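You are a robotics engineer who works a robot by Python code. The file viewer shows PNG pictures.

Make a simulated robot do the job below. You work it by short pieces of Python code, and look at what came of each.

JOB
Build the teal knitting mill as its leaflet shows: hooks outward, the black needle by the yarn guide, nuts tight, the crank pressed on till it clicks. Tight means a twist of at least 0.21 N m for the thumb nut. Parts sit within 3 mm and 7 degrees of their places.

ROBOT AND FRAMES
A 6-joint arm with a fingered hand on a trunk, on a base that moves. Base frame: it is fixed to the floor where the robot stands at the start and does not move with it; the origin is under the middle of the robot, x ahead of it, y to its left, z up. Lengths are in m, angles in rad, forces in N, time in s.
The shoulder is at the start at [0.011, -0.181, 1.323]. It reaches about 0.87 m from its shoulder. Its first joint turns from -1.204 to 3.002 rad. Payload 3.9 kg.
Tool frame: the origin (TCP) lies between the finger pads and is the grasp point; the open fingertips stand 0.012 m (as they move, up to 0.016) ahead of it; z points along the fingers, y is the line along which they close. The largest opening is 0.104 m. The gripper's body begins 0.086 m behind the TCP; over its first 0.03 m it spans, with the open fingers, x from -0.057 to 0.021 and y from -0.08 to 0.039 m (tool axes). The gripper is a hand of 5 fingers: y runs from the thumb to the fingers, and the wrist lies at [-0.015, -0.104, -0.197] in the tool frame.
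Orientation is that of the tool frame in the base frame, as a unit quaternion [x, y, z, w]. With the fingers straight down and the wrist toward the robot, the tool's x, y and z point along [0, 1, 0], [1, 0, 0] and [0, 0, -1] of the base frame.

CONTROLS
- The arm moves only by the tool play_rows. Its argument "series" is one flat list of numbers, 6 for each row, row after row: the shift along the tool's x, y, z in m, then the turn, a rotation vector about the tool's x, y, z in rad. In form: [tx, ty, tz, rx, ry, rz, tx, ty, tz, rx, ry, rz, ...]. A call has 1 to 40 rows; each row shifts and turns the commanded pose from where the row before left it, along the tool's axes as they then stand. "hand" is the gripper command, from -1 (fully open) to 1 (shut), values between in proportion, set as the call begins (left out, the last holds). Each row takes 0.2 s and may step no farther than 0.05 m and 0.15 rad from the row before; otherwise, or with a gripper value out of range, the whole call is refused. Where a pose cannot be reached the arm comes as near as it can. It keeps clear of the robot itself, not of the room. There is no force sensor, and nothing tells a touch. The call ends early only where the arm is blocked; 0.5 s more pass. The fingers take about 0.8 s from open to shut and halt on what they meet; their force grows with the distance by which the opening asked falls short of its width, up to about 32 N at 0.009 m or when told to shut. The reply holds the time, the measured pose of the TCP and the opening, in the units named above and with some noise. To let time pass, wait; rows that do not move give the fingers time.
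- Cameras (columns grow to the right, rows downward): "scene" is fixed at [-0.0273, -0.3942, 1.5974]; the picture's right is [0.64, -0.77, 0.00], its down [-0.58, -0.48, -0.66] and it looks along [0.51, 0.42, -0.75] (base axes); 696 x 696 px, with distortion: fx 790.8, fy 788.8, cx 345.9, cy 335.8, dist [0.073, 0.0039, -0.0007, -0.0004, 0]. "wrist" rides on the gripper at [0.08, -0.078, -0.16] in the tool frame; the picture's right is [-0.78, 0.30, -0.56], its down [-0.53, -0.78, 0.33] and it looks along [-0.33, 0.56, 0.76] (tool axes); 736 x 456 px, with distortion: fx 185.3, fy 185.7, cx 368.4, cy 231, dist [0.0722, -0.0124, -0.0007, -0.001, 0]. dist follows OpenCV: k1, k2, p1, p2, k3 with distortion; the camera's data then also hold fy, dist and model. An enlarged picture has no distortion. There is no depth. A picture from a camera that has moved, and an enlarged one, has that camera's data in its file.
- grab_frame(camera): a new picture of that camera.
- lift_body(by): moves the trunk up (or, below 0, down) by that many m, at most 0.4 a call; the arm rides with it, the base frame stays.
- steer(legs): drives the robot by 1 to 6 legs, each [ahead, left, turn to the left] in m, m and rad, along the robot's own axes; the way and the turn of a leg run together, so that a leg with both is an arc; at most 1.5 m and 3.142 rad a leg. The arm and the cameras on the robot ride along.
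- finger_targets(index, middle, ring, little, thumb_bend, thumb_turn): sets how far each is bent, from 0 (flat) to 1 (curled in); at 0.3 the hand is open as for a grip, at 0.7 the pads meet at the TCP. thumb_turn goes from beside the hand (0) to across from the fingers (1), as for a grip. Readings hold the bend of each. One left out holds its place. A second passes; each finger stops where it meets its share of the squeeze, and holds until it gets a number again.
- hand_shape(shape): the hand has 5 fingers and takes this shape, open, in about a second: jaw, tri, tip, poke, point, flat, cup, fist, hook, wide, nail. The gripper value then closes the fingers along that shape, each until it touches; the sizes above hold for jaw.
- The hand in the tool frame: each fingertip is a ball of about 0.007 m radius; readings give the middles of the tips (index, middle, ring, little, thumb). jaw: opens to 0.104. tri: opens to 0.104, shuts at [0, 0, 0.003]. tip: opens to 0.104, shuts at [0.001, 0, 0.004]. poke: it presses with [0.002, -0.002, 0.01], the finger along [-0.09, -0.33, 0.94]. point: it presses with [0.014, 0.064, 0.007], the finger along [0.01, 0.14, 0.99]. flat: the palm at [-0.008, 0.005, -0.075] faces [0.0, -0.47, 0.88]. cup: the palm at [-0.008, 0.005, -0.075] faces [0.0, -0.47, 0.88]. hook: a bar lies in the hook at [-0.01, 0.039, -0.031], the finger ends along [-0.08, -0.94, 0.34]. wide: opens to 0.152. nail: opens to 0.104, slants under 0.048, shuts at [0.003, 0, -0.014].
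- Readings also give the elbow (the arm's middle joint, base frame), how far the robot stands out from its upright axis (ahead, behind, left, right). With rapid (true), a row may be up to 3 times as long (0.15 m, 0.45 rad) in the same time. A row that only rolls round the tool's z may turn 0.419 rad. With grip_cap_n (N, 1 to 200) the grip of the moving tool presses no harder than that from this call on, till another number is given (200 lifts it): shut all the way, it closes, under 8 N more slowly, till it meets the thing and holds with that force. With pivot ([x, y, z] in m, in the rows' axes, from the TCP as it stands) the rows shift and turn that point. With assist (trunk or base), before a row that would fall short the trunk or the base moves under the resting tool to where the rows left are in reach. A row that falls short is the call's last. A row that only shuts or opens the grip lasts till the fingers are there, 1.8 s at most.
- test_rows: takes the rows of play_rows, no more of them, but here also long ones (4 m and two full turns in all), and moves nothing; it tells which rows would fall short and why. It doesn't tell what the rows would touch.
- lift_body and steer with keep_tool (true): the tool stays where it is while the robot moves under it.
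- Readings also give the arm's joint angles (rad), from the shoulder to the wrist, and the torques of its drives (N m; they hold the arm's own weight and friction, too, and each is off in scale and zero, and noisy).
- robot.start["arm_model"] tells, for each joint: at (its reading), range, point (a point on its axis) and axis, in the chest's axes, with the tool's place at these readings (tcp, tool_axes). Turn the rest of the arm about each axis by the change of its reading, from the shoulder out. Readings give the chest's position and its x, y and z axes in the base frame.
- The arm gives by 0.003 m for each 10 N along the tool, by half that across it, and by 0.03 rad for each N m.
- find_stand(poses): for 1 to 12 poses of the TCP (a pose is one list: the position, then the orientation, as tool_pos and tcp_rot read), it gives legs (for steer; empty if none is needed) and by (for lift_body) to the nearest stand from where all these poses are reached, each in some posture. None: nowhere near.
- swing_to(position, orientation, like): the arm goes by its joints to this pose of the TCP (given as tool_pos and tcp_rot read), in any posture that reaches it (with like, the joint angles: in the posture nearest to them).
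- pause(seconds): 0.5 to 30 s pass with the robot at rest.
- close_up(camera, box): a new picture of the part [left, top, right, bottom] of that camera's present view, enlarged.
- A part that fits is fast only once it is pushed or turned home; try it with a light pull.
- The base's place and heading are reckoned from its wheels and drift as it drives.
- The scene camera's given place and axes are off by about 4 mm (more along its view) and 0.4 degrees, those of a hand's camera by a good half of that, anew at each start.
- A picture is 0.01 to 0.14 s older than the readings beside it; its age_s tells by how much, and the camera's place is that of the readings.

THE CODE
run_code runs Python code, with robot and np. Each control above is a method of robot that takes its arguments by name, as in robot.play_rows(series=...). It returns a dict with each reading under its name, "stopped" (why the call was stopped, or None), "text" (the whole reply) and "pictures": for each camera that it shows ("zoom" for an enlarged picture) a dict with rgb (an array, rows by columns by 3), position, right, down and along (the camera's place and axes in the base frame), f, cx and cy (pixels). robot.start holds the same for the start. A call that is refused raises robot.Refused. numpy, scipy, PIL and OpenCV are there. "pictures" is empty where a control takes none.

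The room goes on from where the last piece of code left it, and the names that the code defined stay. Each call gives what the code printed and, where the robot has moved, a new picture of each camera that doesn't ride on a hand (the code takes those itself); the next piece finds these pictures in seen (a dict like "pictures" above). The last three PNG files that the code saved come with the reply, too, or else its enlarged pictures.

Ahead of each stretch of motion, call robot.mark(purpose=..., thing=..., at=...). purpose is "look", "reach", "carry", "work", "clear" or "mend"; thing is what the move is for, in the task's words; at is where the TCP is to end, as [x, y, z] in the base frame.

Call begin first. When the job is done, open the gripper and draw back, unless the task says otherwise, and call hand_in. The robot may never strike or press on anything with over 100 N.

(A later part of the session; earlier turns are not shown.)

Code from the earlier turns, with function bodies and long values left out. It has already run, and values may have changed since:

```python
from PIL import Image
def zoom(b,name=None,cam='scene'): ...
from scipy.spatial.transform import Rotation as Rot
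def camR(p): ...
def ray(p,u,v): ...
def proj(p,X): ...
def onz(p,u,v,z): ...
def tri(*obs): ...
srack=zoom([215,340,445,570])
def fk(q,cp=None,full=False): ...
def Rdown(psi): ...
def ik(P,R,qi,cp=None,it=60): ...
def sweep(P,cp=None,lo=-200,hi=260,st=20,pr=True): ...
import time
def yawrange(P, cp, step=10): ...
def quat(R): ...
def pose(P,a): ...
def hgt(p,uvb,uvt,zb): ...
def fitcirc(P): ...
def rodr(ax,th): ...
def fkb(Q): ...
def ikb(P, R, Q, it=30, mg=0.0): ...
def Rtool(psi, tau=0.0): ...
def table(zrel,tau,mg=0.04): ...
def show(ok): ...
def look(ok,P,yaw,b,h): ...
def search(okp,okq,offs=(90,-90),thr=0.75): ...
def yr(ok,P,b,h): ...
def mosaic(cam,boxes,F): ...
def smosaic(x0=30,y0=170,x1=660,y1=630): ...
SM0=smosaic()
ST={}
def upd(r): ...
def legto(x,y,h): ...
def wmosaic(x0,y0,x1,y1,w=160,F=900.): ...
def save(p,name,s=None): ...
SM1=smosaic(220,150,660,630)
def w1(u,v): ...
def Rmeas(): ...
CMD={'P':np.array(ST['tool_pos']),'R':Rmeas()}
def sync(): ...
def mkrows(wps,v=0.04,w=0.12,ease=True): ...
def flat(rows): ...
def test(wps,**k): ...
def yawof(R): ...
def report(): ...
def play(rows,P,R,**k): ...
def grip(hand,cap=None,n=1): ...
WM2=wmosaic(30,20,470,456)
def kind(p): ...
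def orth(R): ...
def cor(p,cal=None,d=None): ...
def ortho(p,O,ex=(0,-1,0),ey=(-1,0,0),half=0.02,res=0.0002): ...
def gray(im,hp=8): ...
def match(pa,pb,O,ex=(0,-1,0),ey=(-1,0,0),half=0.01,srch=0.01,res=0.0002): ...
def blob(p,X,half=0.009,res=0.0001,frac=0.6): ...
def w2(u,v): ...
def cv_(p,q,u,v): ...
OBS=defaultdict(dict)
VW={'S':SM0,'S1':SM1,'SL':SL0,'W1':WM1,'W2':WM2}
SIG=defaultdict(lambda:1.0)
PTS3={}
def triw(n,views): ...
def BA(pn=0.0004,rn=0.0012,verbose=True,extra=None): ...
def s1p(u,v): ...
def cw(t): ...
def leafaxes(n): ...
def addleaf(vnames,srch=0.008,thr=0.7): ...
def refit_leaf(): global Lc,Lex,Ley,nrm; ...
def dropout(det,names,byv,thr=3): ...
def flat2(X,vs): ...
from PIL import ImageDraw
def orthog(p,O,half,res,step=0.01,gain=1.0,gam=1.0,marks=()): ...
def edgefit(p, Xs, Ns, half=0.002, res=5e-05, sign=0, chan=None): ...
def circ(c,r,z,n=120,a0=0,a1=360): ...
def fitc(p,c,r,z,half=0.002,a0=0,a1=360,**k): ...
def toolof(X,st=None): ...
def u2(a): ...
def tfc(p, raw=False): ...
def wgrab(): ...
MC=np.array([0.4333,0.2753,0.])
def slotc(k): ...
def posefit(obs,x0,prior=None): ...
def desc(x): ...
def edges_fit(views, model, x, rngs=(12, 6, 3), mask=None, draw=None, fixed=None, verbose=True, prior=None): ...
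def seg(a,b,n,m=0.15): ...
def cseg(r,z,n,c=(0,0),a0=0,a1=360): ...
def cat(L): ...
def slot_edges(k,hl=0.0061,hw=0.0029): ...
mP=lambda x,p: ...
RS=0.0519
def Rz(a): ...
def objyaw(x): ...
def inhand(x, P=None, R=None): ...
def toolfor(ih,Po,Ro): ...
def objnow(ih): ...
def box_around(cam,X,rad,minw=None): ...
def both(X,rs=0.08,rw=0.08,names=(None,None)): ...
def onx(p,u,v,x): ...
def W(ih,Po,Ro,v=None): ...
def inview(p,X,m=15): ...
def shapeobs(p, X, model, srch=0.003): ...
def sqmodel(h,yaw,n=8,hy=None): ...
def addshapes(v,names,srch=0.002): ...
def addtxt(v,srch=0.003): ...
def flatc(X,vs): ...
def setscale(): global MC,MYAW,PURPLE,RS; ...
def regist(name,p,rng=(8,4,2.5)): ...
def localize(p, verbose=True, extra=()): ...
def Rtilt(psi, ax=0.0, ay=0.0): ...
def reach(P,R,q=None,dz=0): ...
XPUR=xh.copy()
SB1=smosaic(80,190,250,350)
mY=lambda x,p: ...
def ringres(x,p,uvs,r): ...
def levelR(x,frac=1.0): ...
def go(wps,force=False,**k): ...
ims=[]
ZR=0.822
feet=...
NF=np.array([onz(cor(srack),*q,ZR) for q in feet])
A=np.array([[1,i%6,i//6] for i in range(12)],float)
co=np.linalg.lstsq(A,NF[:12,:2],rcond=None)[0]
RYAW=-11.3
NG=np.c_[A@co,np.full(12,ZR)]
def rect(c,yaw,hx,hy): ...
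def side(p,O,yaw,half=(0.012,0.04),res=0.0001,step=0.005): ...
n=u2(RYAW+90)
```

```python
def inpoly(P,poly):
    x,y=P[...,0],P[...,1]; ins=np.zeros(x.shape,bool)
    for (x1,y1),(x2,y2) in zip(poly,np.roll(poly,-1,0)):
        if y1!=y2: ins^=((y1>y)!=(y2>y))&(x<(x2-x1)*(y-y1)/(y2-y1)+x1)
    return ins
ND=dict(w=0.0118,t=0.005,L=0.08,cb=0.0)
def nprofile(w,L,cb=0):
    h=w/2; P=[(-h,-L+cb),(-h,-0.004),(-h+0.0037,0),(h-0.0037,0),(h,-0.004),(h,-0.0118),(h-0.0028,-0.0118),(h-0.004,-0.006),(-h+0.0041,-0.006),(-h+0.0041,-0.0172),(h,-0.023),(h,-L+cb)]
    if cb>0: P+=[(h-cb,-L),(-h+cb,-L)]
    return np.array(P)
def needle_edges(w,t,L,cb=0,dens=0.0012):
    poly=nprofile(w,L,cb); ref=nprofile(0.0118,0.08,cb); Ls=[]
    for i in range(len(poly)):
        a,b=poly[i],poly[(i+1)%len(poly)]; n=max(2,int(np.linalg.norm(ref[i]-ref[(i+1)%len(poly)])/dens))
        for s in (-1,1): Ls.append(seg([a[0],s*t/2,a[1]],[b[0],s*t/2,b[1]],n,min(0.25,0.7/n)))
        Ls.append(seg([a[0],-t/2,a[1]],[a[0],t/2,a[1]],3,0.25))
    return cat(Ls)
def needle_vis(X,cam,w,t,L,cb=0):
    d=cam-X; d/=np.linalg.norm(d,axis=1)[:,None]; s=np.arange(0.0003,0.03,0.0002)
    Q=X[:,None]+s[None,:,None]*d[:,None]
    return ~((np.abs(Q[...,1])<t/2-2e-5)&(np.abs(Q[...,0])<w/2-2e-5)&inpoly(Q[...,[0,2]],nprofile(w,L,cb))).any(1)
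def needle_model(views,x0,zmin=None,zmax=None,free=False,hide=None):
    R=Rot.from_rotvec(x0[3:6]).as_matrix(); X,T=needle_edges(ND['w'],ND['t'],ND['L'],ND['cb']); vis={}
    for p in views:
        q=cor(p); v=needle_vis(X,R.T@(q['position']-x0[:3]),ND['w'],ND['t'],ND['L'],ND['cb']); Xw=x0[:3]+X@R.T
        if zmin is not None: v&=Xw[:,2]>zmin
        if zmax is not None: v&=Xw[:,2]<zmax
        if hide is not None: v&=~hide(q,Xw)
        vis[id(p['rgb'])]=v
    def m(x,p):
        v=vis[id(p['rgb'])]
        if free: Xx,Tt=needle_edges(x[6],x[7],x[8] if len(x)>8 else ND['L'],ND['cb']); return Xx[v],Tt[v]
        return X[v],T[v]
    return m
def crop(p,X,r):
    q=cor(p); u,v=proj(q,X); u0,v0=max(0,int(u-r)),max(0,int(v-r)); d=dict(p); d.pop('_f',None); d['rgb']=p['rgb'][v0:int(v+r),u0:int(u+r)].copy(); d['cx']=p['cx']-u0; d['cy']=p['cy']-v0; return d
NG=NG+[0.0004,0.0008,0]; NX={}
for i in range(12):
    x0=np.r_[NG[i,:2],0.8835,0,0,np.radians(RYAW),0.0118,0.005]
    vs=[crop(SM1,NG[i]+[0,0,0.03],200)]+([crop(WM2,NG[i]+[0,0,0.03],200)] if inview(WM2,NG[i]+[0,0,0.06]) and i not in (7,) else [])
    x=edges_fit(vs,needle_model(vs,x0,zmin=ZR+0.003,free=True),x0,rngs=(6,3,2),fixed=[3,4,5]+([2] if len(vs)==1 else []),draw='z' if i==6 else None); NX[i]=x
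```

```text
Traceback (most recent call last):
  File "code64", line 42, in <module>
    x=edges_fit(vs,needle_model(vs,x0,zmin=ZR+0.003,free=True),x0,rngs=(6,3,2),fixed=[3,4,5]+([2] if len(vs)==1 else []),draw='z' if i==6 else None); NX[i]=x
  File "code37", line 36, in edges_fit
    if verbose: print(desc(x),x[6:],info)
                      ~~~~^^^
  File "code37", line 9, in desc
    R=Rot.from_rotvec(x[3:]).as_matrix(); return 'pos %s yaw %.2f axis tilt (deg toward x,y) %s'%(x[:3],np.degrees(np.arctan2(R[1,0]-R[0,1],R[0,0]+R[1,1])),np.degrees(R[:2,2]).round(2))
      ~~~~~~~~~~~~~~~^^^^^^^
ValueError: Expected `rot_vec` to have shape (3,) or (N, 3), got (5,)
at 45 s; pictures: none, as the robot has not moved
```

```python
def desc(x):
    R=Rot.from_rotvec(x[3:6]).as_matrix(); return 'pos %s yaw %.2f tilt(x,y) %s'%(x[:3],np.degrees(np.arctan2(R[1,0]-R[0,1],R[0,0]+R[1,1])),np.degrees(R[:2,2]).round(2))
for i in range(12):
    x0=np.r_[NG[i,:2],0.8835,0,0,np.radians(RYAW),0.0118,0.005]
    vs=[crop(SM1,NG[i]+[0,0,0.03],200)]+([crop(WM2,NG[i]+[0,0,0.03],200)] if inview(WM2,NG[i]+[0,0,0.06]) and i not in (7,) else [])
    x=edges_fit(vs,needle_model(vs,x0,zmin=ZR+0.003,free=True),x0,rngs=(6,3,2),fixed=[3,4,5]+([2] if len(vs)==1 else []),draw='z' if i==6 else None); NX[i]=x
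    print('    ',((x[:2]-NG[i,:2])*1e3).round(2))
```

```text
pos [0.3275 0.0328 0.8835] yaw -11.30 tilt(x,y) [ 0. -0.] [0.0114 0.0047] ['155/196 med 0.25']
     [ 0.41 -0.16]
pos [ 0.3207 -0.0007  0.8835] yaw -11.30 tilt(x,y) [ 0. -0.] [0.0115 0.0048] ['162/196 med 0.28']
     [ 0.38 -0.08]
pos [ 0.3139 -0.0343  0.8837] yaw -11.30 tilt(x,y) [ 0. -0.] [0.0115 0.0051] ['146/195 med 0.46', '149/192 med 0.16']
     [ 0.33 -0.19]
pos [ 0.3071 -0.0679  0.8838] yaw -11.30 tilt(x,y) [ 0. -0.] [0.0118 0.005 ] ['149/195 med 0.51', '142/197 med 0.25']
     [ 0.36 -0.22]
pos [ 0.3003 -0.1013  0.8839] yaw -11.30 tilt(x,y) [ 0. -0.] [0.0118 0.005 ] ['151/194 med 0.35', '154/198 med 0.25']
     [ 0.34 -0.18]
pos [ 0.2935 -0.1347  0.8842] yaw -11.30 tilt(x,y) [ 0. -0.] [0.0115 0.005 ] ['173/194 med 0.29', '138/198 med 0.26']
     [ 0.3  -0.01]
pos [0.3748 0.0232 0.8836] yaw -11.30 tilt(x,y) [ 0. -0.] [0.0117 0.0047] ['156/196 med 0.48', '132/188 med 0.52']
     [ 0.44 -0.13]
pos [ 0.368  -0.0102  0.8835] yaw -11.30 tilt(x,y) [ 0. -0.] [0.0115 0.0047] ['156/196 med 0.30']
     [0.44 0.04]
pos [ 0.3611 -0.0439  0.8838] yaw -11.30 tilt(x,y) [ 0. -0.] [0.0119 0.0042] ['175/194 med 0.24', '173/196 med 0.24']
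     [ 0.32 -0.13]
pos [ 0.3544 -0.0773  0.8837] yaw -11.30 tilt(x,y) [ 0. -0.] [0.0116 0.0052] ['121/194 med 0.53', '162/197 med 0.22']
     [ 0.37 -0.01]
pos [ 0.3477 -0.1108  0.8838] yaw -11.30 tilt(x,y) [ 0. -0.] [0.0118 0.0051] ['138/194 med 0.49', '152/198 med 0.39']
     [0.38 0.03]
pos [ 0.3408 -0.1443  0.8843] yaw -11.30 tilt(x,y) [ 0. -0.] [0.0116 0.0047] ['135/193 med 0.65', '111/198 med 0.57']
     [0.27 0.08]
at 45 s; pictures: z0.png, z1.png
```

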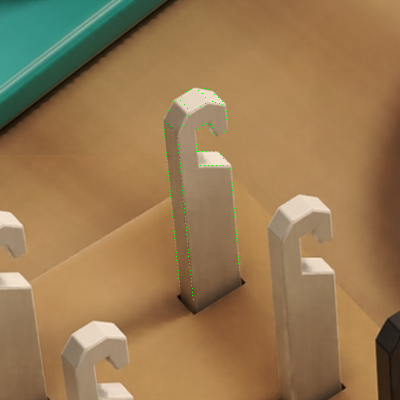

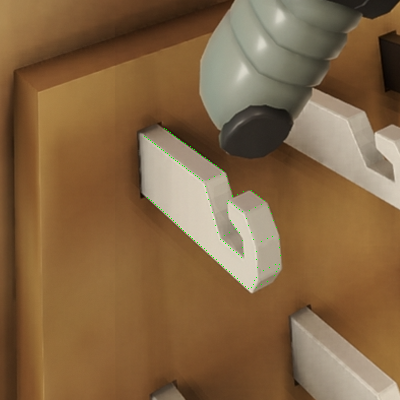

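```python
RYAW=-11.4
NT=np.array([np.r_[NG[i,:2]+[0.00036,-0.0001],0.8838] for i in range(12)])
XPUR=edges_fit([SB1],mP,XPUR,rngs=(4,2.5),fixed=[2]); 
PY=objyaw(XPUR)
TH=PY+180+30*np.arange(12); TH=(TH+180)%360-180
SLP=np.array([XPUR[:3]+RS*u2(a) for a in TH])
def wrap(a): return (a+180)%360-180
def marg(P,psi,zs):
    o=[reach(np.r_[P[:2],z],Rdown(np.radians(psi))) for z in zs]
    return round(min(m if ok else -1 for ok,q,m in o),2),o[0][1]
print('rack')
for i in range(12): 
    a=marg(NT[i],RYAW-90,(0.878,0.93,0.96)); b=marg(NT[i],RYAW+90,(0.878,0.93,0.96)); print(i,'A',a[0],a[1].round(2),'B',b[0],b[1].round(2))
print('mill')
for k in range(12):
    a=marg(SLP[k],wrap(TH[k]-90),(0.91,0.94,0.97)); b=marg(SLP[k],wrap(TH[k]+90),(0.91,0.94,0.97)); print(k,round(TH[k]),'A',round(wrap(TH[k]-90)),a[0],a[1].round(2),'B',round(wrap(TH[k]+90)),b[0],b[1].round(2))
```

```text
pos [0.4344 0.2771 0.8641] yaw -3.06 tilt(x,y) [-0.07  0.03] [] ['408/416 med 0.26']
rack
0 A -1 [-0.03  0.51  1.75 -0.08 -1.99  1.95] B -1 [-0.37  1.32  1.55  2.03 -1.01 -1.47]
1 A -1 [-0.11  0.64  1.76  0.06 -1.94  2.02] B -1 [-0.4   1.35  1.44  2.12 -1.05 -1.59]
2 A 0.07 [-0.19  0.77  1.76  0.2  -1.86  2.09] B -1 [-0.38  1.35  1.32  2.17 -1.12 -1.69]
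3 A -1 [-0.29  0.91  1.75  0.34 -1.77  2.17] B -1 [-0.32  1.31  1.19  2.15 -1.23 -1.78]
4 A -1 [-0.4   1.05  1.72  0.48 -1.64  2.23] B -1 [-0.2   1.26  1.02  2.07 -1.36 -1.85]
5 A -1 [-0.53  1.19  1.68  0.6  -1.49  2.3 ] B 0.25 [ 0.01  1.19  0.78  1.9  -1.53 -1.96]
6 A -1 [ 0.13  0.49  1.54 -0.13 -1.92  1.87] B 0.68 [-0.01  1.07  1.34  1.73 -1.32 -1.44]
7 A -1 [ 0.08  0.58  1.55 -0.02 -1.88  1.9 ] B 0.64 [ 0.01  1.1   1.23  1.77 -1.36 -1.54]
8 A -1 [ 0.02  0.68  1.54  0.08 -1.83  1.93] B 0.58 [ 0.06  1.1   1.09  1.78 -1.43 -1.64]
9 A 0.1 [-0.03  0.78  1.52  0.19 -1.76  1.96] B 0.49 [ 0.17  1.08  0.91  1.72 -1.52 -1.76]
10 A 0.25 [-0.09  0.87  1.48  0.28 -1.68  1.97] B 0.36 [ 0.44  1.03  0.57  1.51 -1.65 -1.96]
11 A -1 [-0.14  0.94  1.43  0.36 -1.6   1.97] B -1 [ 0.54  1.01  0.45  1.42 -1.8  -2.07]
mill
0 177 A 87 0.29 [ 0.19  0.49  1.84  1.11 -1.66 -0.97] B -93 -1 [ 0.33 -0.2   1.49 -0.86 -1.97  1.68]
1 -153 A 117 -1 [ 0.38  0.45  1.59  1.16 -2.   -1.49] B -63 0.17 [ 0.18 -0.14  1.73 -0.78 -1.7   1.19]
2 -123 A 147 -1 [ 0.61  0.34  1.27  0.87 -2.01 -2.11] B -33 0.32 [ 0.08  0.02  1.88 -0.44 -1.51  0.76]
3 -93 A 177 -1 [ 0.8   0.19  0.92  0.3  -2.01 -2.87] B -3 0.45 [ 0.06  0.26  1.93  0.04 -1.37  0.38]
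4 -63 A -153 -1 [ 0.86  0.08  0.71 -0.15 -2.01  2.8 ] B 27 0.56 [ 0.13  0.44  1.83  0.53 -1.29 -0.09]
5 -33 A -123 -1 [ 0.79 -0.01  0.78 -0.47 -2.01  2.3 ] B 57 0.47 [ 0.32  0.47  1.61  0.88 -1.42 -0.67]
6 -3 A -93 0.03 [ 0.65 -0.09  1.01 -0.7  -1.85  1.81] B 87 0.2 [ 0.56  0.38  1.31  0.97 -1.7  -1.22]
7 27 A -63 0.24 [ 0.47 -0.15  1.3  -0.77 -1.63  1.32] B 117 -1 [ 0.78  0.25  0.98  0.84 -1.94 -1.73]
8 57 A -33 0.2 [ 0.3  -0.18  1.57 -0.65 -1.42  0.8 ] B 147 -1 [ 0.91  0.13  0.74  0.57 -2.01 -2.24]
9 87 A -3 0.26 [ 0.18 -0.12  1.82 -0.3  -1.36  0.26] B 177 -1 [ 0.88  0.01  0.78  0.24 -2.01 -2.74]
10 117 A 27 0.38 [ 0.1   0.07  1.97  0.19 -1.43 -0.16] B -153 -1 [ 0.74 -0.11  0.99 -0.21 -2.01  2.93]
11 147 A 57 0.4 [ 0.09  0.34  1.99  0.73 -1.49 -0.51] B -123 -1 [ 0.53 -0.18  1.23 -0.66 -2.01  2.25]
at 45 s; pictures: none, as the robot has not moved
```

```python
def marg(P,psi,zs,ay=0):
    o=[reach(np.r_[P[:2],z],Rtilt(psi,0,ay)) for z in zs]
    return round(min(m if ok else -1 for ok,q,m in o),2)
print('rack')
for i in range(12): 
    print(i,'A',[marg(NT[i],RYAW-90,(0.878,0.905),ay) for ay in (0,-8,-15)],'B',[marg(NT[i],RYAW+90,(0.878,0.905),ay) for ay in (-8,0,8,15)])
print('mill')
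for k in range(12):
    print(k,round(TH[k]),'A',round(wrap(TH[k]-90)),[marg(SLP[k],wrap(TH[k]-90),(0.91,0.96),ay) for ay in (0,-8,-15)],'B',round(wrap(TH[k]+90)),[marg(SLP[k],wrap(TH[k]+90),(0.91,0.96),ay) for ay in (-8,0,8,15)])
def longtest(wps):
    P,R=CMD['P'].copy(),CMD['R'].copy(); rows=[]
    for P1,R1 in wps:
        P1=np.array(P1,float); rows.append(np.r_[R.T@(P1-P),Rot.from_matrix(R.T@R1).as_rotvec()]); P,R=P1,R1
    return robot.test_rows(series=flat(rows))['text'].split('\nfingertips')[0]
t=time.time()
for i in range(12):
    for nm,psi,ay in (('A',RYAW-90,-8),('B',RYAW+90,0)):
        w=[([0.38,0.2,0.95],Rtilt(10,0,0)),([0.42,0.05,0.94],Rtilt(psi/2,0,ay)),(np.r_[NT[i,:2],0.905],Rtilt(psi,0,ay)),(np.r_[NT[i,:2],0.878],Rtilt(psi,0,ay))]
        print(i,nm,longtest(w)[:150])
print(time.time()-t)
```

```text
rack
0 A [-1, np.float64(0.04), np.float64(0.13)] B [np.float64(0.69), np.float64(0.57), -1, -1]
1 A [np.float64(0.0), np.float64(0.1), np.float64(0.2)] B [np.float64(0.65), np.float64(0.43), -1, -1]
2 A [np.float64(0.09), np.float64(0.21), np.float64(0.32)] B [np.float64(0.58), np.float64(0.42), -1, -1]
3 A [np.float64(0.23), np.float64(0.37), -1] B [np.float64(0.49), np.float64(0.49), -1, -1]
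4 A [np.float64(0.37), -1, -1] B [np.float64(0.37), np.float64(0.61), -1, -1]
5 A [-1, -1, -1] B [-1, np.float64(0.48), -1, -1]
6 A [np.float64(0.01), np.float64(0.1), np.float64(0.18)] B [np.float64(0.44), np.float64(0.68), np.float64(0.86), np.float64(0.52)]
7 A [np.float64(0.05), np.float64(0.14), np.float64(0.23)] B [np.float64(0.4), np.float64(0.64), np.float64(0.75), np.float64(0.34)]
8 A [np.float64(0.11), np.float64(0.21), np.float64(0.3)] B [np.float64(0.33), np.float64(0.58), np.float64(0.71), np.float64(0.31)]
9 A [np.float64(0.19), np.float64(0.3), np.float64(0.41)] B [np.float64(0.25), np.float64(0.49), np.float64(0.73), np.float64(0.38)]
10 A [np.float64(0.28), np.float64(0.42), np.float64(0.52)] B [-1, np.float64(0.36), np.float64(0.62), np.float64(0.5)]
11 A [np.float64(0.38), np.float64(0.55), -1] B [-1, -1, np.float64(0.43), np.float64(0.66)]
mill
0 177 A 87 [np.float64(0.3), np.float64(0.18), np.float64(0.09)] B -93 [np.float64(0.06), -1, -1, -1]
1 -153 A 117 [-1, -1, -1] B -63 [np.float64(0.25), np.float64(0.2), np.float64(0.12), np.float64(0.06)]
2 -123 A 147 [-1, -1, -1] B -33 [np.float64(0.4), np.float64(0.35), np.float64(0.32), np.float64(0.31)]
3 -93 A 177 [-1, -1, -1] B -3 [np.float64(0.46), np.float64(0.48), np.float64(0.45), np.float64(0.46)]
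4 -63 A -153 [-1, -1, -1] B 27 [np.float64(0.63), np.float64(0.58), np.float64(0.56), np.float64(0.55)]
5 -33 A -123 [-1, -1, -1] B 57 [np.float64(0.44), np.float64(0.49), np.float64(0.55), np.float64(0.59)]
6 -3 A -93 [np.float64(0.05), np.float64(0.12), np.float64(0.21)] B 87 [np.float64(0.14), np.float64(0.22), np.float64(0.32), np.float64(0.43)]
7 27 A -63 [np.float64(0.24), np.float64(0.24), np.float64(0.24)] B 117 [-1, -1, np.float64(0.03), np.float64(0.12)]
8 57 A -33 [np.float64(0.21), np.float64(0.24), np.float64(0.28)] B 147 [-1, -1, -1, -1]
9 87 A -3 [np.float64(0.27), np.float64(0.36), np.float64(0.45)] B 177 [-1, -1, -1, -1]
10 117 A 27 [np.float64(0.42), np.float64(0.44), np.float64(0.47)] B -153 [-1, -1, -1, -1]
11 147 A 57 [np.float64(0.42), np.float64(0.42), np.float64(0.41)] B -123 [-1, -1, -1, -1]
0 A every row is in reach
0 B every row is in reach
1 A every row is in reach
1 B every row is in reach
2 A every row is in reach
2 B every row is in reach
3 A every row is in reach
3 B every row is in reach
4 A would fall short: row 3 (row 3: the arm can't take that pose from this posture; short by 0.066 m and 0.279 rad; another posture of the arm reaches the
4 B every row is in reach
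5 A would fall short: row 3, 4 (row 3: the arm can't take that pose from this posture; short by 0.117 m and 0.454 rad; another posture of the arm reaches 
5 B every row is in reach
6 A every row is in reach
6 B every row is in reach
7 A every row is in reach
7 B every row is in reach
8 A every row is in reach
8 B every row is in reach
9 A every row is in reach
9 B every row is in reach
10 A every row is in reach
10 B every row is in reach
11 A every row is in reach
11 B would fall short: row 3, 4 (row 3: the arm is stretched; short by 0.011 m and 0.035 rad; the last pose is in reach with the trunk moved by -0.05 m; wi
4.017312526702881
at 45 s; pictures: scene
```

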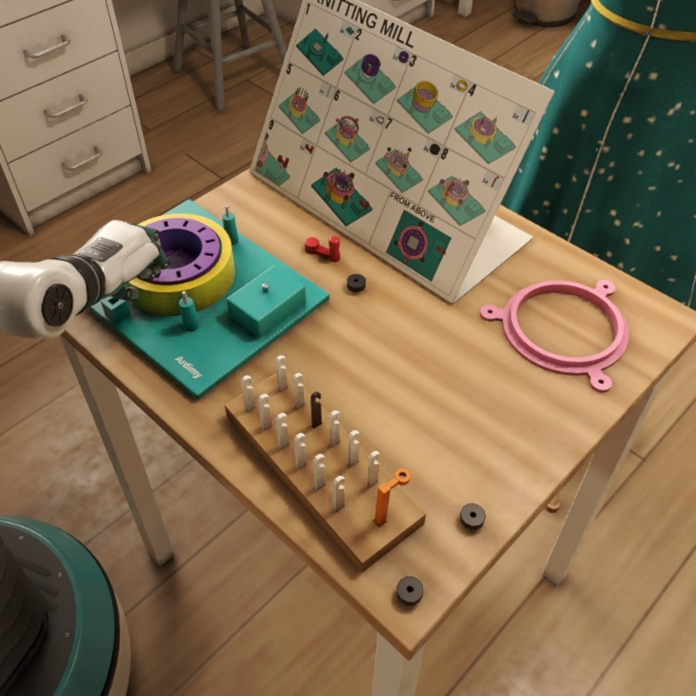

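```python
P=CMD['P']; i=8; AY=-5
Rg=Rtilt(RYAW-90,0,AY)
wps=[(P+[0.002,0,0.035],None,0.02),([0.39,0.2,0.935],Rtilt(2,-12,0)),([0.405,0.03,0.93],Rtilt(-65,0,-3)),(np.r_[NT[i,:2],0.912],Rg,0.03)]
robot.mark(purpose='reach',thing='black needle',at=[float(NT[i,0]),float(NT[i,1]),0.881])
go(wps,w=0.14)
upd(robot.hand_shape(shape='tip')); print(ST['fingertips'],ST['bend'])
go([(np.r_[NT[i,:2],0.900],Rg,0.003)],hand=0.74,cap=10,tail=2)
print(ST['fingertips'],ST['bend'])
ZS,ZW=both(CMD['P'],0.06,0.05,('z0','z1')); p=wgrab()
```

```text
t 49.7 pos [0.361, -0.0442, 0.9092] dP mm [-0.2 -0.3 -2.8] dR deg [ 0.27 -0.1  -0.19] yaw -101.6 w 0.0298 stop None chest z 1.3227
[[0.0011, 0.0572, 0.0019], [-0.0092, -0.0046, -0.043], [-0.0246, -0.0072, -0.055], [-0.0374, -0.0085, -0.0622], [0.0001, -0.058, 0.0024]] [0.31, 0.9, 0.95, 0.96, 0.34, 0.98]
t 52.4 pos [0.3606, -0.0443, 0.8967] dP mm [-0.6 -0.4 -3.3] dR deg [ 0.26 -0.1  -0.08] yaw -101.5 w 0.017 stop None chest z 1.3227
[[0.0004, 0.0098, 0.0034], [-0.0091, -0.0037, -0.0488], [-0.0247, -0.0072, -0.0554], [-0.0362, -0.0087, -0.0616], [-0.0003, -0.0138, 0.0021]] [0.69, 0.94, 0.95, 0.97, 0.63, 1.0]
cam-tool [ 0.3623 -0.0435  0.8962] minus cmd mm [ 1.1  0.4 -3.8] deg [ 0.11 -0.09 -0.12]
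at 52 s; pictures: scene, z0.png, z1.png
```

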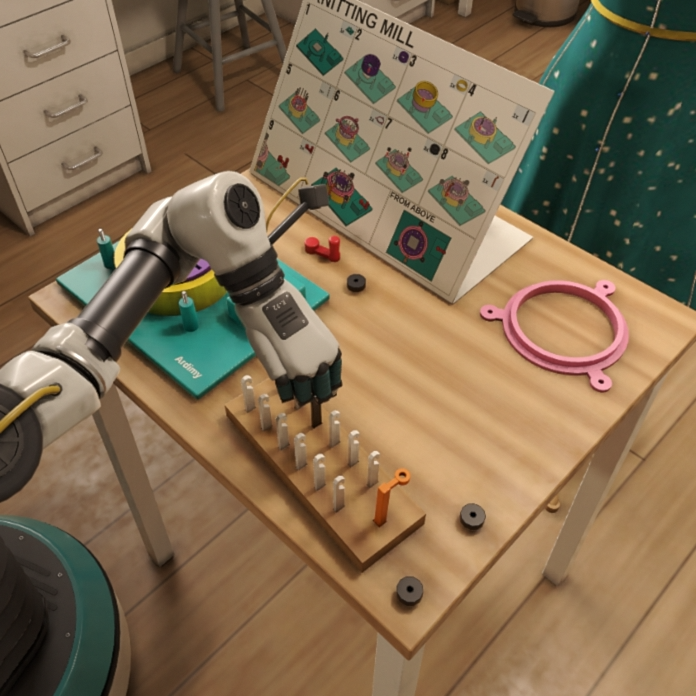

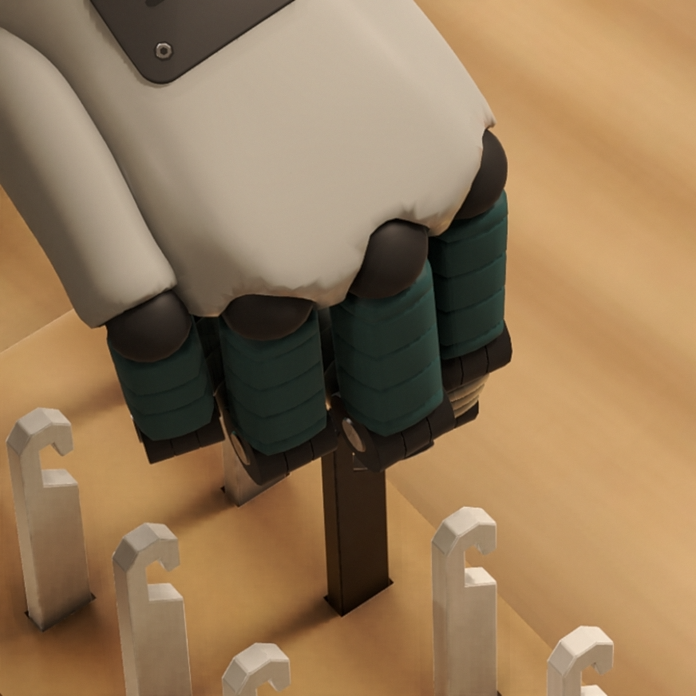

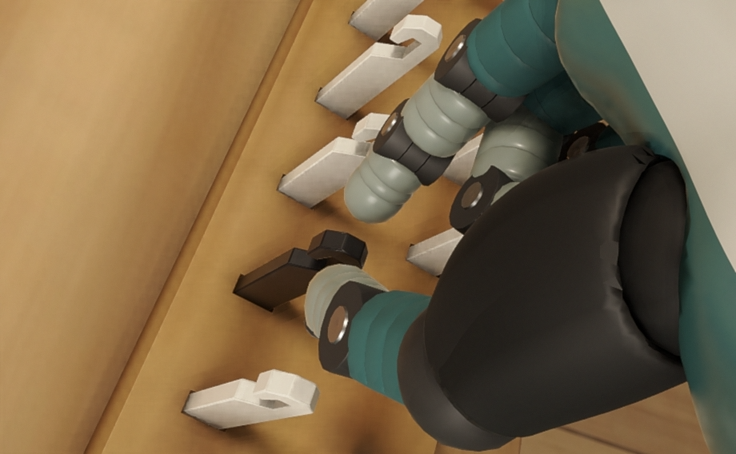

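```python
ND.update(w=0.0117,t=0.0049)
def addneedle(v,i,rngs=(10,5,2.5),minfrac=0.4):
    p=VW[v]; x0=np.r_[NT[i],0,0,np.radians(RYAW)]
    if not (inview(p,NT[i]) and inview(p,NT[i]-[0,0,0.06])): return
    q=crop(p,NT[i]-[0,0,0.03],260); x=edges_fit([q],needle_model([q],x0,zmin=ZR+0.003),x0,rngs=rngs,fixed=[5],prior=lambda x:np.r_[(x[2]-x0[2])/0.002,x[3:5]/0.02],verbose=False)
    R=Rot.from_rotvec(x[3:6]).as_matrix()
    for nm,dz in (('t',-0.008),('b',-0.05)): OBS['n%d%s'%(i,nm)][v]=proj(cor(p),x[:3]+R@[0,0,dz]); SIG['n%d%s'%(i,nm)]=0.8
    print(v,i,((x[:3]-NT[i])*1e3).round(2),np.degrees(R[:2,2]).round(2))
WM6=wmosaic(200,130,420,456,w=130,F=1100.); WM6['st']=dict(ST); VW['W6']=WM6
for i in (6,7,8,10,11):
    for v in ('S1','W2','W6'):
        if not(v=='W2' and i==7): addneedle(v,i)
save(WM6,'z0')
_=BA(pn=0.0006,rn=0.0015,extra=flat2)
setscale()
print({n:PTS3[n] for n in PTS3 if n[0]=='n'})
```

```text
S1 6 [ 11.6   12.38 -20.75] [0.39 0.57]
W2 6 [0.29 0.21 0.75] [-0.14 -0.06]
W6 6 [ 2.6  -1.03  5.52] [0.16 1.  ]
S1 7 [  9.63   9.62 -17.52] [0.43 0.37]
W6 7 [1.   0.23 0.51] [-1.18 -0.55]
S1 8 [  8.32   7.78 -14.98] [0.53 0.61]
W2 8 [-1.67 -1.82 -2.87] [-0.77 -0.74]
W6 8 [ 8.35  4.94 18.13] [2.82 2.27]
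S1 10 [-5.83 -4.43 10.97] [-0.34 -0.34]
W2 10 [1.76 2.61 2.46] [0.69 0.88]
W6 10 [ 1.21 -1.12  0.93] [0.6  0.47]
S1 11 [  9.88   7.51 -19.35] [0.01 0.4 ]
W2 11 [3.89 7.11 5.81] [-0.57  1.87]
W6 11 [1.85 0.07 1.86] [0.75 0.77]
scene [ -4.7049 -14.8047   4.8038] [-0.3761  0.0221 -0.1712] 
wrist [ 0.459  -1.8307  0.4174] [ 0.1015 -0.1775  0.1162] sd [1.2137 0.8077 1.5679] [0.0886 0.0731 0.1098]
S 27 rms 0.15 max sl7 0.5 
S1 10 rms 0.76 max n7t 2.3 
SL 58 rms 0.04 max L43 0.2 
W1 65 rms 0.21 max sl6 1.0 [-0.2  0.1  0.   0.6 -1.   1.1]
W2 39 rms 0.68 max n8b 3.5 [ 0.4 -0.3  0.6 -0.6 -0.3 -0.2]
W3 14 rms 0.19 max L53 0.5 [-0.2  0.4 -0.3 -0.5  0.2  0.6]
W4 12 rms 0.38 max h4_7 0.8 [ 0.2 -0.3 -0.   0.8  0.3 -0.4]
S4 5 rms 0.38 max h4_5 0.7 
W6 10 rms 1.17 max n6b 2.5 [-0.1  0.1 -0.3  1.3 -0.8 -1. ]
RS 0.05211537671517987 MC [0.4338 0.2766 0.8771] -3.0676550759363486
{'n6t': array([0.3746, 0.0227, 0.8763]), 'n6b': array([0.3748, 0.0225, 0.8346]), 'n7t': array([ 0.3682, -0.0098,  0.8752]), 'n7b': array([ 0.3688, -0.0093,  0.8324]), 'n8t': array([ 0.361 , -0.0442,  0.8767]), 'n8b': array([ 0.3607, -0.0445,  0.8351]), 'n10t': array([ 0.3477, -0.1112,  0.8764]), 'n10b': array([ 0.3474, -0.1113,  0.8347]), 'n11t': array([ 0.3409, -0.1444,  0.8764]), 'n11b': array([ 0.3411, -0.1445,  0.8348])}
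at 52 s; pictures: z0.png
```

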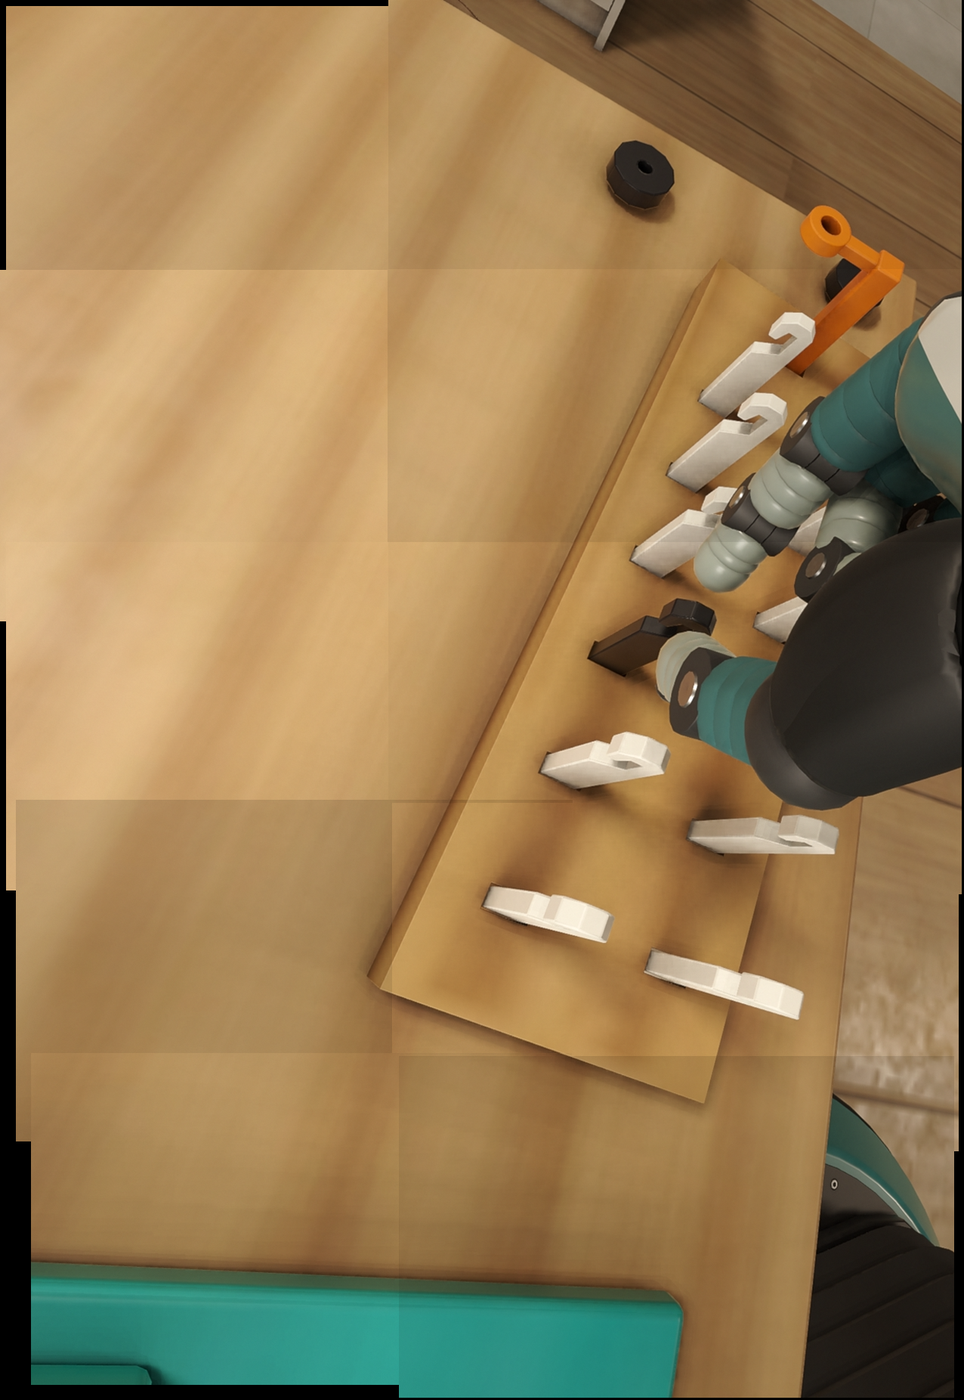

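```python
for n in list(OBS):
    if n[0]=='n': del OBS[n]; PTS3.pop(n,None)
NT[:,2]=0.8843
def addneedle(v,i,rngs=(8,4,2.5)):
    p=VW[v]; x0=np.r_[NT[i],0,0,np.radians(RYAW)]
    if not (inview(p,NT[i]) and inview(p,NT[i]-[0,0,0.06])): return
    q=crop(p,NT[i]-[0,0,0.03],260); x=edges_fit([q],needle_model([q],x0,zmin=ZR+0.003),x0,rngs=rngs,fixed=[2,3,4,5],verbose=False)
    OBS['n%d'%i][v]=proj(cor(p),x[:3]+[0,0,-0.025]); SIG['n%d'%i]=0.6
    print(v,i,((x[:2]-NT[i,:2])*1e3).round(2),end=' | ')
for it in range(2):
    for i in (0,1,6,7,8,10,11):
        for v in ('S1','W2','W6'):
            if not(v=='W2' and i in (7,0,1)): addneedle(v,i)
    print(); _=BA(pn=0.0006,rn=0.0015,extra=flat2,verbose=it==1)
    dn=np.mean([PTS3['n%d'%i]+[0,0,0.025]-NT[i] for i in (0,1,6,7,8,10,11)],0); NT+=dn; print(dn*1e3)
setscale()
print({n:PTS3[n] for n in PTS3 if n[0] in 'nt' or n[:2] in('so','sh')})
# fingertips seen by the wrist camera
def ball(p,u,v,x=0.0): return onx(p,u,v,x)
ZW['d']=WM6['d']
print('index',ball(ZW,373,197),'thumb',ball(ZW,335,293), ST['fingertips'][0],ST['fingertips'][4])
P,R=tfc(ZW); print('needle top in tool',R.T@(NT[8]-P),'tool',P,'cmd',CMD['P'])
```

```text
S1 0 [-0.06 -0.84] | W6 0 [ 0.17 -1.37] | S1 1 [-0.08 -0.6 ] | W6 1 [-0.19 -1.34] | S1 6 [-0.11 -0.68] | W2 6 [-0.32 -0.64] | W6 6 [ 0.06 -1.32] | S1 7 [-0.29 -0.46] | W6 7 [-0.21 -1.22] | S1 8 [ 0.05 -0.15] | W2 8 [ 0.   -0.36] | W6 8 [-0.04 -1.06] | S1 10 [-0.09 -0.09] | W2 10 [-0.39 -0.65] | W6 10 [ 0.03 -0.45] | S1 11 [-0.07  0.03] | W2 11 [-0.43 -0.78] | W6 11 [ 0.06 -0.11] | 
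[-0.6537 -0.7035  0.6668]
S1 0 [ 0.06 -0.56] | W6 0 [ 0.18 -0.42] | S1 1 [ 0.04 -0.31] | W6 1 [-0.13 -0.32] | S1 6 [-0.06 -0.39] | W2 6 [-0.06 -0.16] | W6 6 [-0.02 -0.26] | S1 7 [-0.22 -0.11] | W6 7 [-0.13 -0.13] | S1 8 [0.1  0.25] | W2 8 [-0.03 -0.06] | W6 8 [ 0.11 -0.07] | S1 10 [-0.04  0.37] | W2 10 [0.04 0.3 ] | W6 10 [0.08 0.44] | S1 11 [-0.02  0.54] | W2 11 [0.03 0.28] | W6 11 [0.11 0.65] | 
scene [ -5.247  -15.021    3.9457] [-0.346  -0.0201 -0.169 ] 
wrist [ 1.0461 -1.0852  0.0017] [ 0.1791 -0.1688  0.1371] sd [1.2156 0.8098 1.5677] [0.089  0.0742 0.1102]
S 27 rms 0.15 max sl7 0.5 
S1 7 rms 0.21 max n8 0.6 
SL 58 rms 0.03 max L43 0.2 
W1 65 rms 0.21 max sl6 1.0 [-0.4  0.3 -0.   0.4 -0.6  0.8]
W2 35 rms 0.28 max sl7 0.9 [ 0.4 -0.5  0.5  0.  -0.4 -0.5]
W3 14 rms 0.17 max L43 0.4 [-0.1  0.4 -0.4 -0.2  0.2  0.3]
W4 12 rms 0.40 max h4_7 0.8 [ 0.2 -0.4  0.   0.7  0.7 -0.5]
S4 5 rms 0.38 max h4_5 0.7 
W6 7 rms 0.22 max n8 0.6 [-0.1  0.4 -0.1 -0.2 -0.   0.1]
[ 0.0154 -0.0486 -0.0144]
RS 0.052055449873380476 MC [0.4333 0.276  0.8777] -3.066187938248665
{'sock': array([0.3304, 0.2815, 0.8411]), 'shaft': array([0.4652, 0.1357, 0.8598]), 'txt0': array([0.3288, 0.1587, 0.8138]), 'txt1': array([0.3286, 0.143 , 0.8138]), 'txt2': array([0.327 , 0.126 , 0.8138]), 'n0': array([0.3269, 0.0317, 0.8598]), 'n1': array([ 0.32  , -0.0017,  0.8601]), 'n6': array([0.374 , 0.0222, 0.8598]), 'n7': array([ 0.3671, -0.0112,  0.8599]), 'n8': array([ 0.3606, -0.0445,  0.8601]), 'n10': array([ 0.347 , -0.1113,  0.8599]), 'n11': array([ 0.3403, -0.1446,  0.8599])}
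index [0.     0.0117 0.0041] thumb [ 0.     -0.0122  0.0059] [0.0004, 0.0098, 0.0034] [-0.0003, -0.0138, 0.0021]
needle top in tool [-0.0023  0.0018  0.0109] tool [ 0.3622 -0.0431  0.8961] cmd [ 0.3612 -0.0439  0.9   ]
at 52 s; pictures: none, as the robot has not moved
```

```python
ids=(0,1,6,7,8,10,11); A=np.array([[1,i%6,i//6] for i in range(12)],float)
co=np.linalg.lstsq(A[list(ids)],np.array([PTS3['n%d'%i][:2] for i in ids]),rcond=None)[0]
NT=np.c_[A@co,np.full(12,0.8849)]; ZR=0.823; RYAW=np.degrees(np.arctan2(co[1,1],co[1,0]))+90; print(co,RYAW)
# cylinder pose in the frozen frame
x0=XPUR.copy(); x0[:3]=[MC[0]+0.0004,MC[1]-0.0003,0.8653]
XPUR=edges_fit([SB1],mP,x0,rngs=(4,2.5),fixed=[2]); PY=objyaw(XPUR)
def anchor(p,gain=1.0):
    P,R=tfc(p); d=(P-CMD['P'])*gain; CMD['P']=CMD['P']+d; return d
print(anchor(WM6)*1e3)
PP=np.array([0,-0.0005,0.004])
def pickpose(i,Rg): return NT[i]+[0,0,-0.0043]-0.001*u2(RYAW)-Rg@PP
G=pickpose(8,Rg)
go([(G+[0,0,0.008],Rg,0.005),(G,Rg,0.005)],tail=1)
p=wgrab()
ZS,ZW=both(CMD['P'],0.06,0.04,(None,'z0'))
grip(1,cap=10,n=3); print(ST['fingertips'],ST['bend'])
ZS,ZW=both(CMD['P'],0.06,0.04,(None,'z1'))
```

```text
[[ 0.3268  0.0317]
 [-0.0067 -0.0334]
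 [ 0.0472 -0.0094]] -11.42643809110804
pos [0.4336 0.2757 0.8653] yaw -3.08 tilt(x,y) [-0.05  0.01] [] ['407/416 med 0.28']
[ 1.0311  0.7132 -3.9424]
t 53.7 pos [0.3574, -0.0448, 0.8858] dP mm [-1.7 -0.1  1.2] dR deg [ 0.26 -0.1  -0.08] yaw -101.5 w 0.012 stop None chest z 1.3227
cam-tool [ 0.3592 -0.0438  0.8855] minus cmd mm [0.1 1.  0.9] deg [ 0.14 -0.21 -0.06]
t 55.3 pos [0.3575, -0.0448, 0.8859] dP mm [-1.6 -0.1  1.3] dR deg [ 0.26 -0.1  -0.08] yaw -101.5 w 0.0023 stop None chest z 1.3227
[[0.0013, 0.0059, 0.0045], [-0.0092, -0.0032, -0.057], [-0.0251, -0.0083, -0.0622], [-0.0361, -0.0073, -0.0691], [-0.0008, -0.0077, 0.0035]] [0.7, 0.99, 1.0, 1.0, 0.69, 1.0]
at 55 s; pictures: scene, z0.png, z1.png
```

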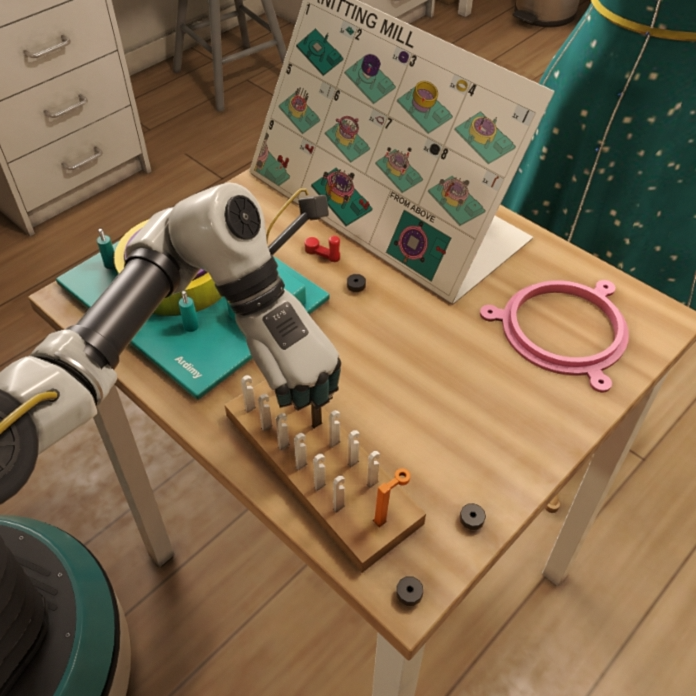

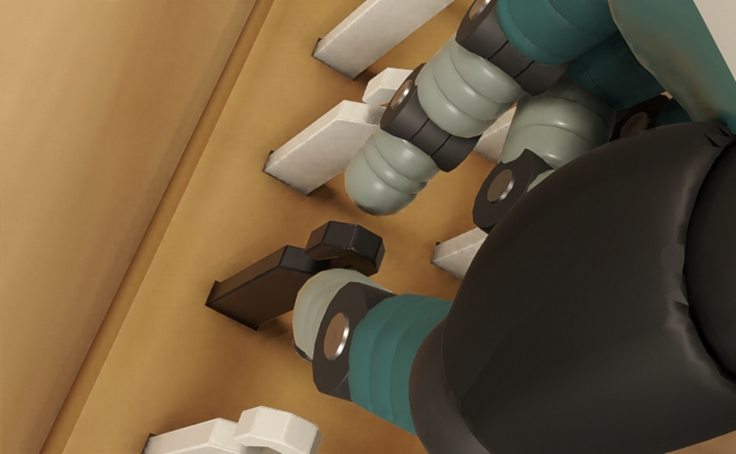

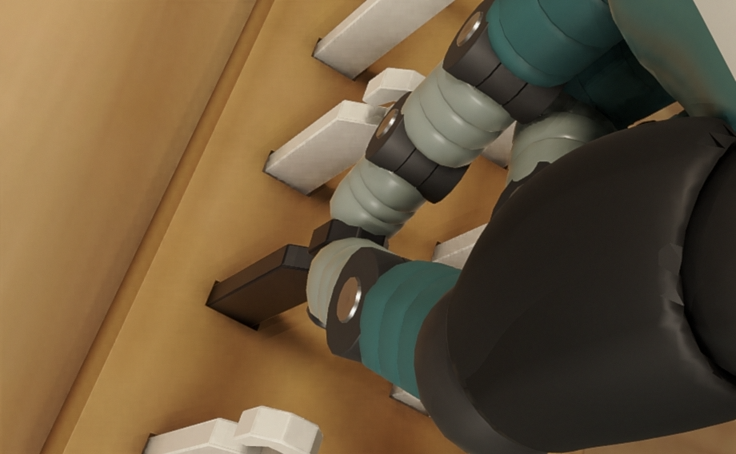

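```python
robot.mark(purpose='carry',thing='black needle',at=[0.381,0.279,0.91])
x0=np.r_[NT[8],0,0,np.radians(RYAW)]; IH=inhand(x0)
go([(CMD['P']+[0,0,0.034],None,0.009)],tail=1)
print(ST['fingertips'])
xp=objnow(IH); ZS,ZW=both(xp[:3]-[0,0,0.045],0.06,0.04,('z0','z1'))
```

```text
t 56.7 pos [0.3573, -0.0464, 0.921] dP mm [-1.8 -1.7  2.4] dR deg [ 0.26 -0.1  -0.08] yaw -101.5 w 0.0023 stop None chest z 1.3227
[[0.0013, 0.0059, 0.0045], [-0.0095, -0.0019, -0.0578], [-0.0251, -0.0037, -0.0654], [-0.0368, -0.0059, -0.0702], [-0.0008, -0.0077, 0.0035]]
at 57 s; pictures: scene, z0.png, z1.png
```

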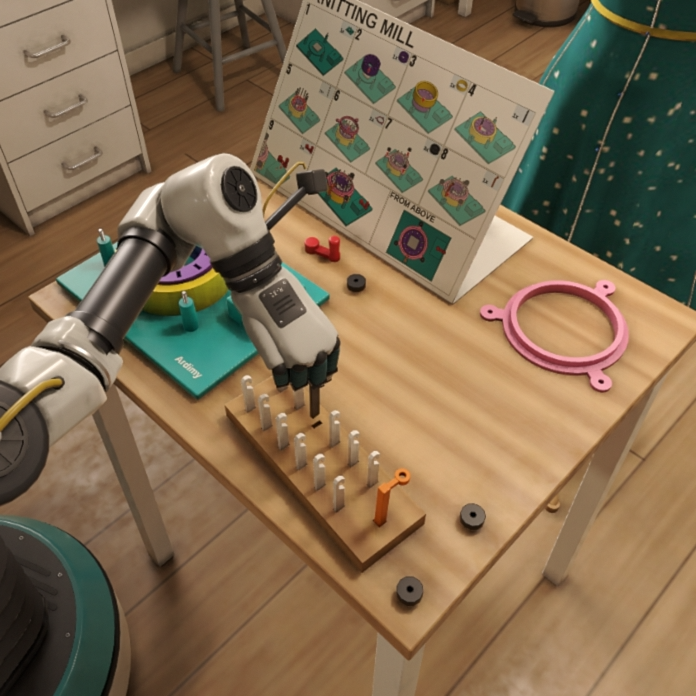

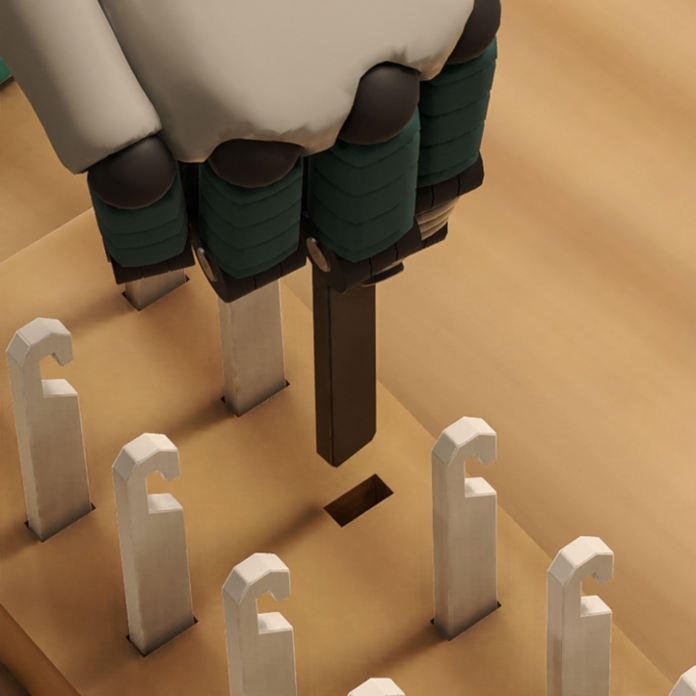

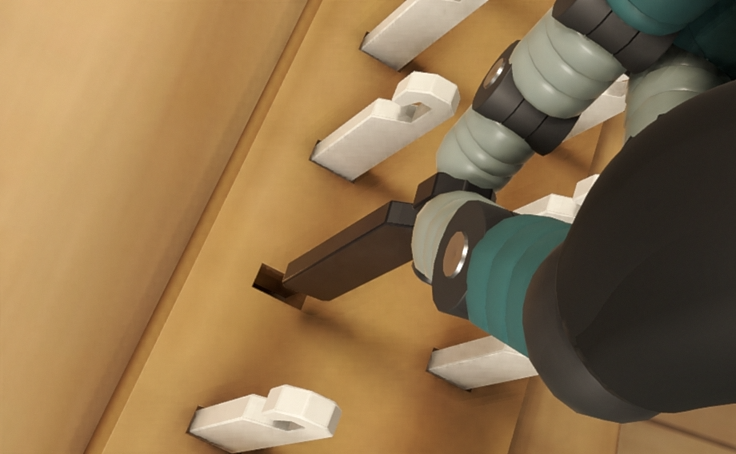

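```python
def fingers_hide(P,R,Ri=None):
    # capsules of the pinch hand in the tool frame
    caps=[((0.001,0.006,0.0045),(0.001,0.019,-0.005),0.009),((0.001,0.019,-0.005),(0.002,0.034,-0.026),0.011),((0.002,0.034,-0.026),(0.006,0.04,-0.075),0.012),
          ((-0.001,-0.008,0.0035),(-0.001,-0.022,-0.013),0.009),((-0.001,-0.022,-0.013),(-0.003,-0.04,-0.05),0.012),((-0.003,-0.04,-0.05),(-0.005,-0.04,-0.09),0.017),
          ((-0.010,0.026,-0.03),(-0.010,0.0,-0.04),0.011),((-0.010,0.026,-0.03),(-0.010,0.04,-0.075),0.012),((-0.027,0.022,-0.034),(-0.026,-0.005,-0.045),0.011),((-0.027,0.022,-0.034),(-0.028,0.036,-0.075),0.012),
          ((-0.042,0.012,-0.045),(-0.04,-0.01,-0.057),0.011),((-0.042,0.012,-0.045),(-0.045,0.025,-0.08),0.012),((-0.018,0.015,-0.085),(-0.015,-0.1,-0.19),0.042)]
    def h(q,X):
        c=R.T@(q['position']-P); Y=(X-P)@R; d=c-Y; d/=np.linalg.norm(d,axis=1)[:,None]; Lm=min(0.3,np.linalg.norm(c)-0.05)
        s=np.arange(0,Lm,0.003); Q=Y[:,None]+s[None,:,None]*d[:,None]; out=np.zeros(len(X),bool)
        for a,b,r in (caps if kind(q)=='s' or q['position'][2]>1.4 else caps[:-1]):
            a,b=np.array(a),np.array(b); t=np.clip((Q-a)@(b-a)/((b-a)@(b-a)),0,1); out|=(np.linalg.norm(Q-a-t[...,None]*(b-a),axis=2)<r).any(1)
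        return out
    return h
def locneedles(p,ids):
    obs=[]; p.pop('d',None)
    for i in ids:
        if not (inview(p,NT[i]) and inview(p,NT[i]-[0,0,0.06])): continue
        x0=np.r_[NT[i],0,0,np.radians(RYAW)]; x=edges_fit([p],needle_model([p],x0,zmin=ZR+0.003,hide=fingers_hide(*tfc(p))),x0,rngs=(8,4,2.5),fixed=[2,3,4,5],verbose=False)
        if np.linalg.norm(x[:2]-x0[:2])<0.002: obs.append((NT[i]-[0,0,0.025],proj(cor(p),x[:3]-[0,0,0.025])))
    return localize(p,extra=obs)
locneedles(ZW,(7,9,10,1))
hd=fingers_hide(*tfc(ZW))
x0=np.r_[xp,0.0117,0.0049,0.082]; ND['L']=0.082
x=edges_fit([ZS,ZW],needle_model([ZS,ZW],x0,free=True,hide=hd),x0,rngs=(20,10,5,2.5),fixed=[6,7],draw='z')
R=Rot.from_rotvec(x[3:6]).as_matrix()
O=x[:3]+R@[0,-0.00245,-x[8]+0.004]
a=ortho(ZS,O,R[:,0],-R[:,2],(0.009,0.008),0.00004); O2=x[:3]+R@[-0.00585,0,-x[8]+0.004]; b=ortho(ZS,O2,-R[:,1],-R[:,2],(0.006,0.008),0.00004)
O3=x[:3]+R@[0,0.00245,-x[8]+0.004]; c=ortho(ZW,O3,R[:,0],-R[:,2],(0.009,0.008),0.00004)
save((255*(np.hstack([a,b,c])/255.)**0.6).astype(np.uint8),'z2')
print(tfc(ZW)[0]-CMD['P'])
```

```text
loc 2 [-0.4  0.5  0.2  0.7  0.9 -0.8] res 0.13
pos [ 0.3568 -0.0474  0.9152] yaw -6.65 tilt(x,y) [-2.16 -3.4 ] [0.0117 0.0049 0.0857] ['66/137 med 0.43', '109/172 med 0.52']
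[-0.0005 -0.0004  0.0011]
at 57 s; pictures: z0.png, z1.png, z2.png
```

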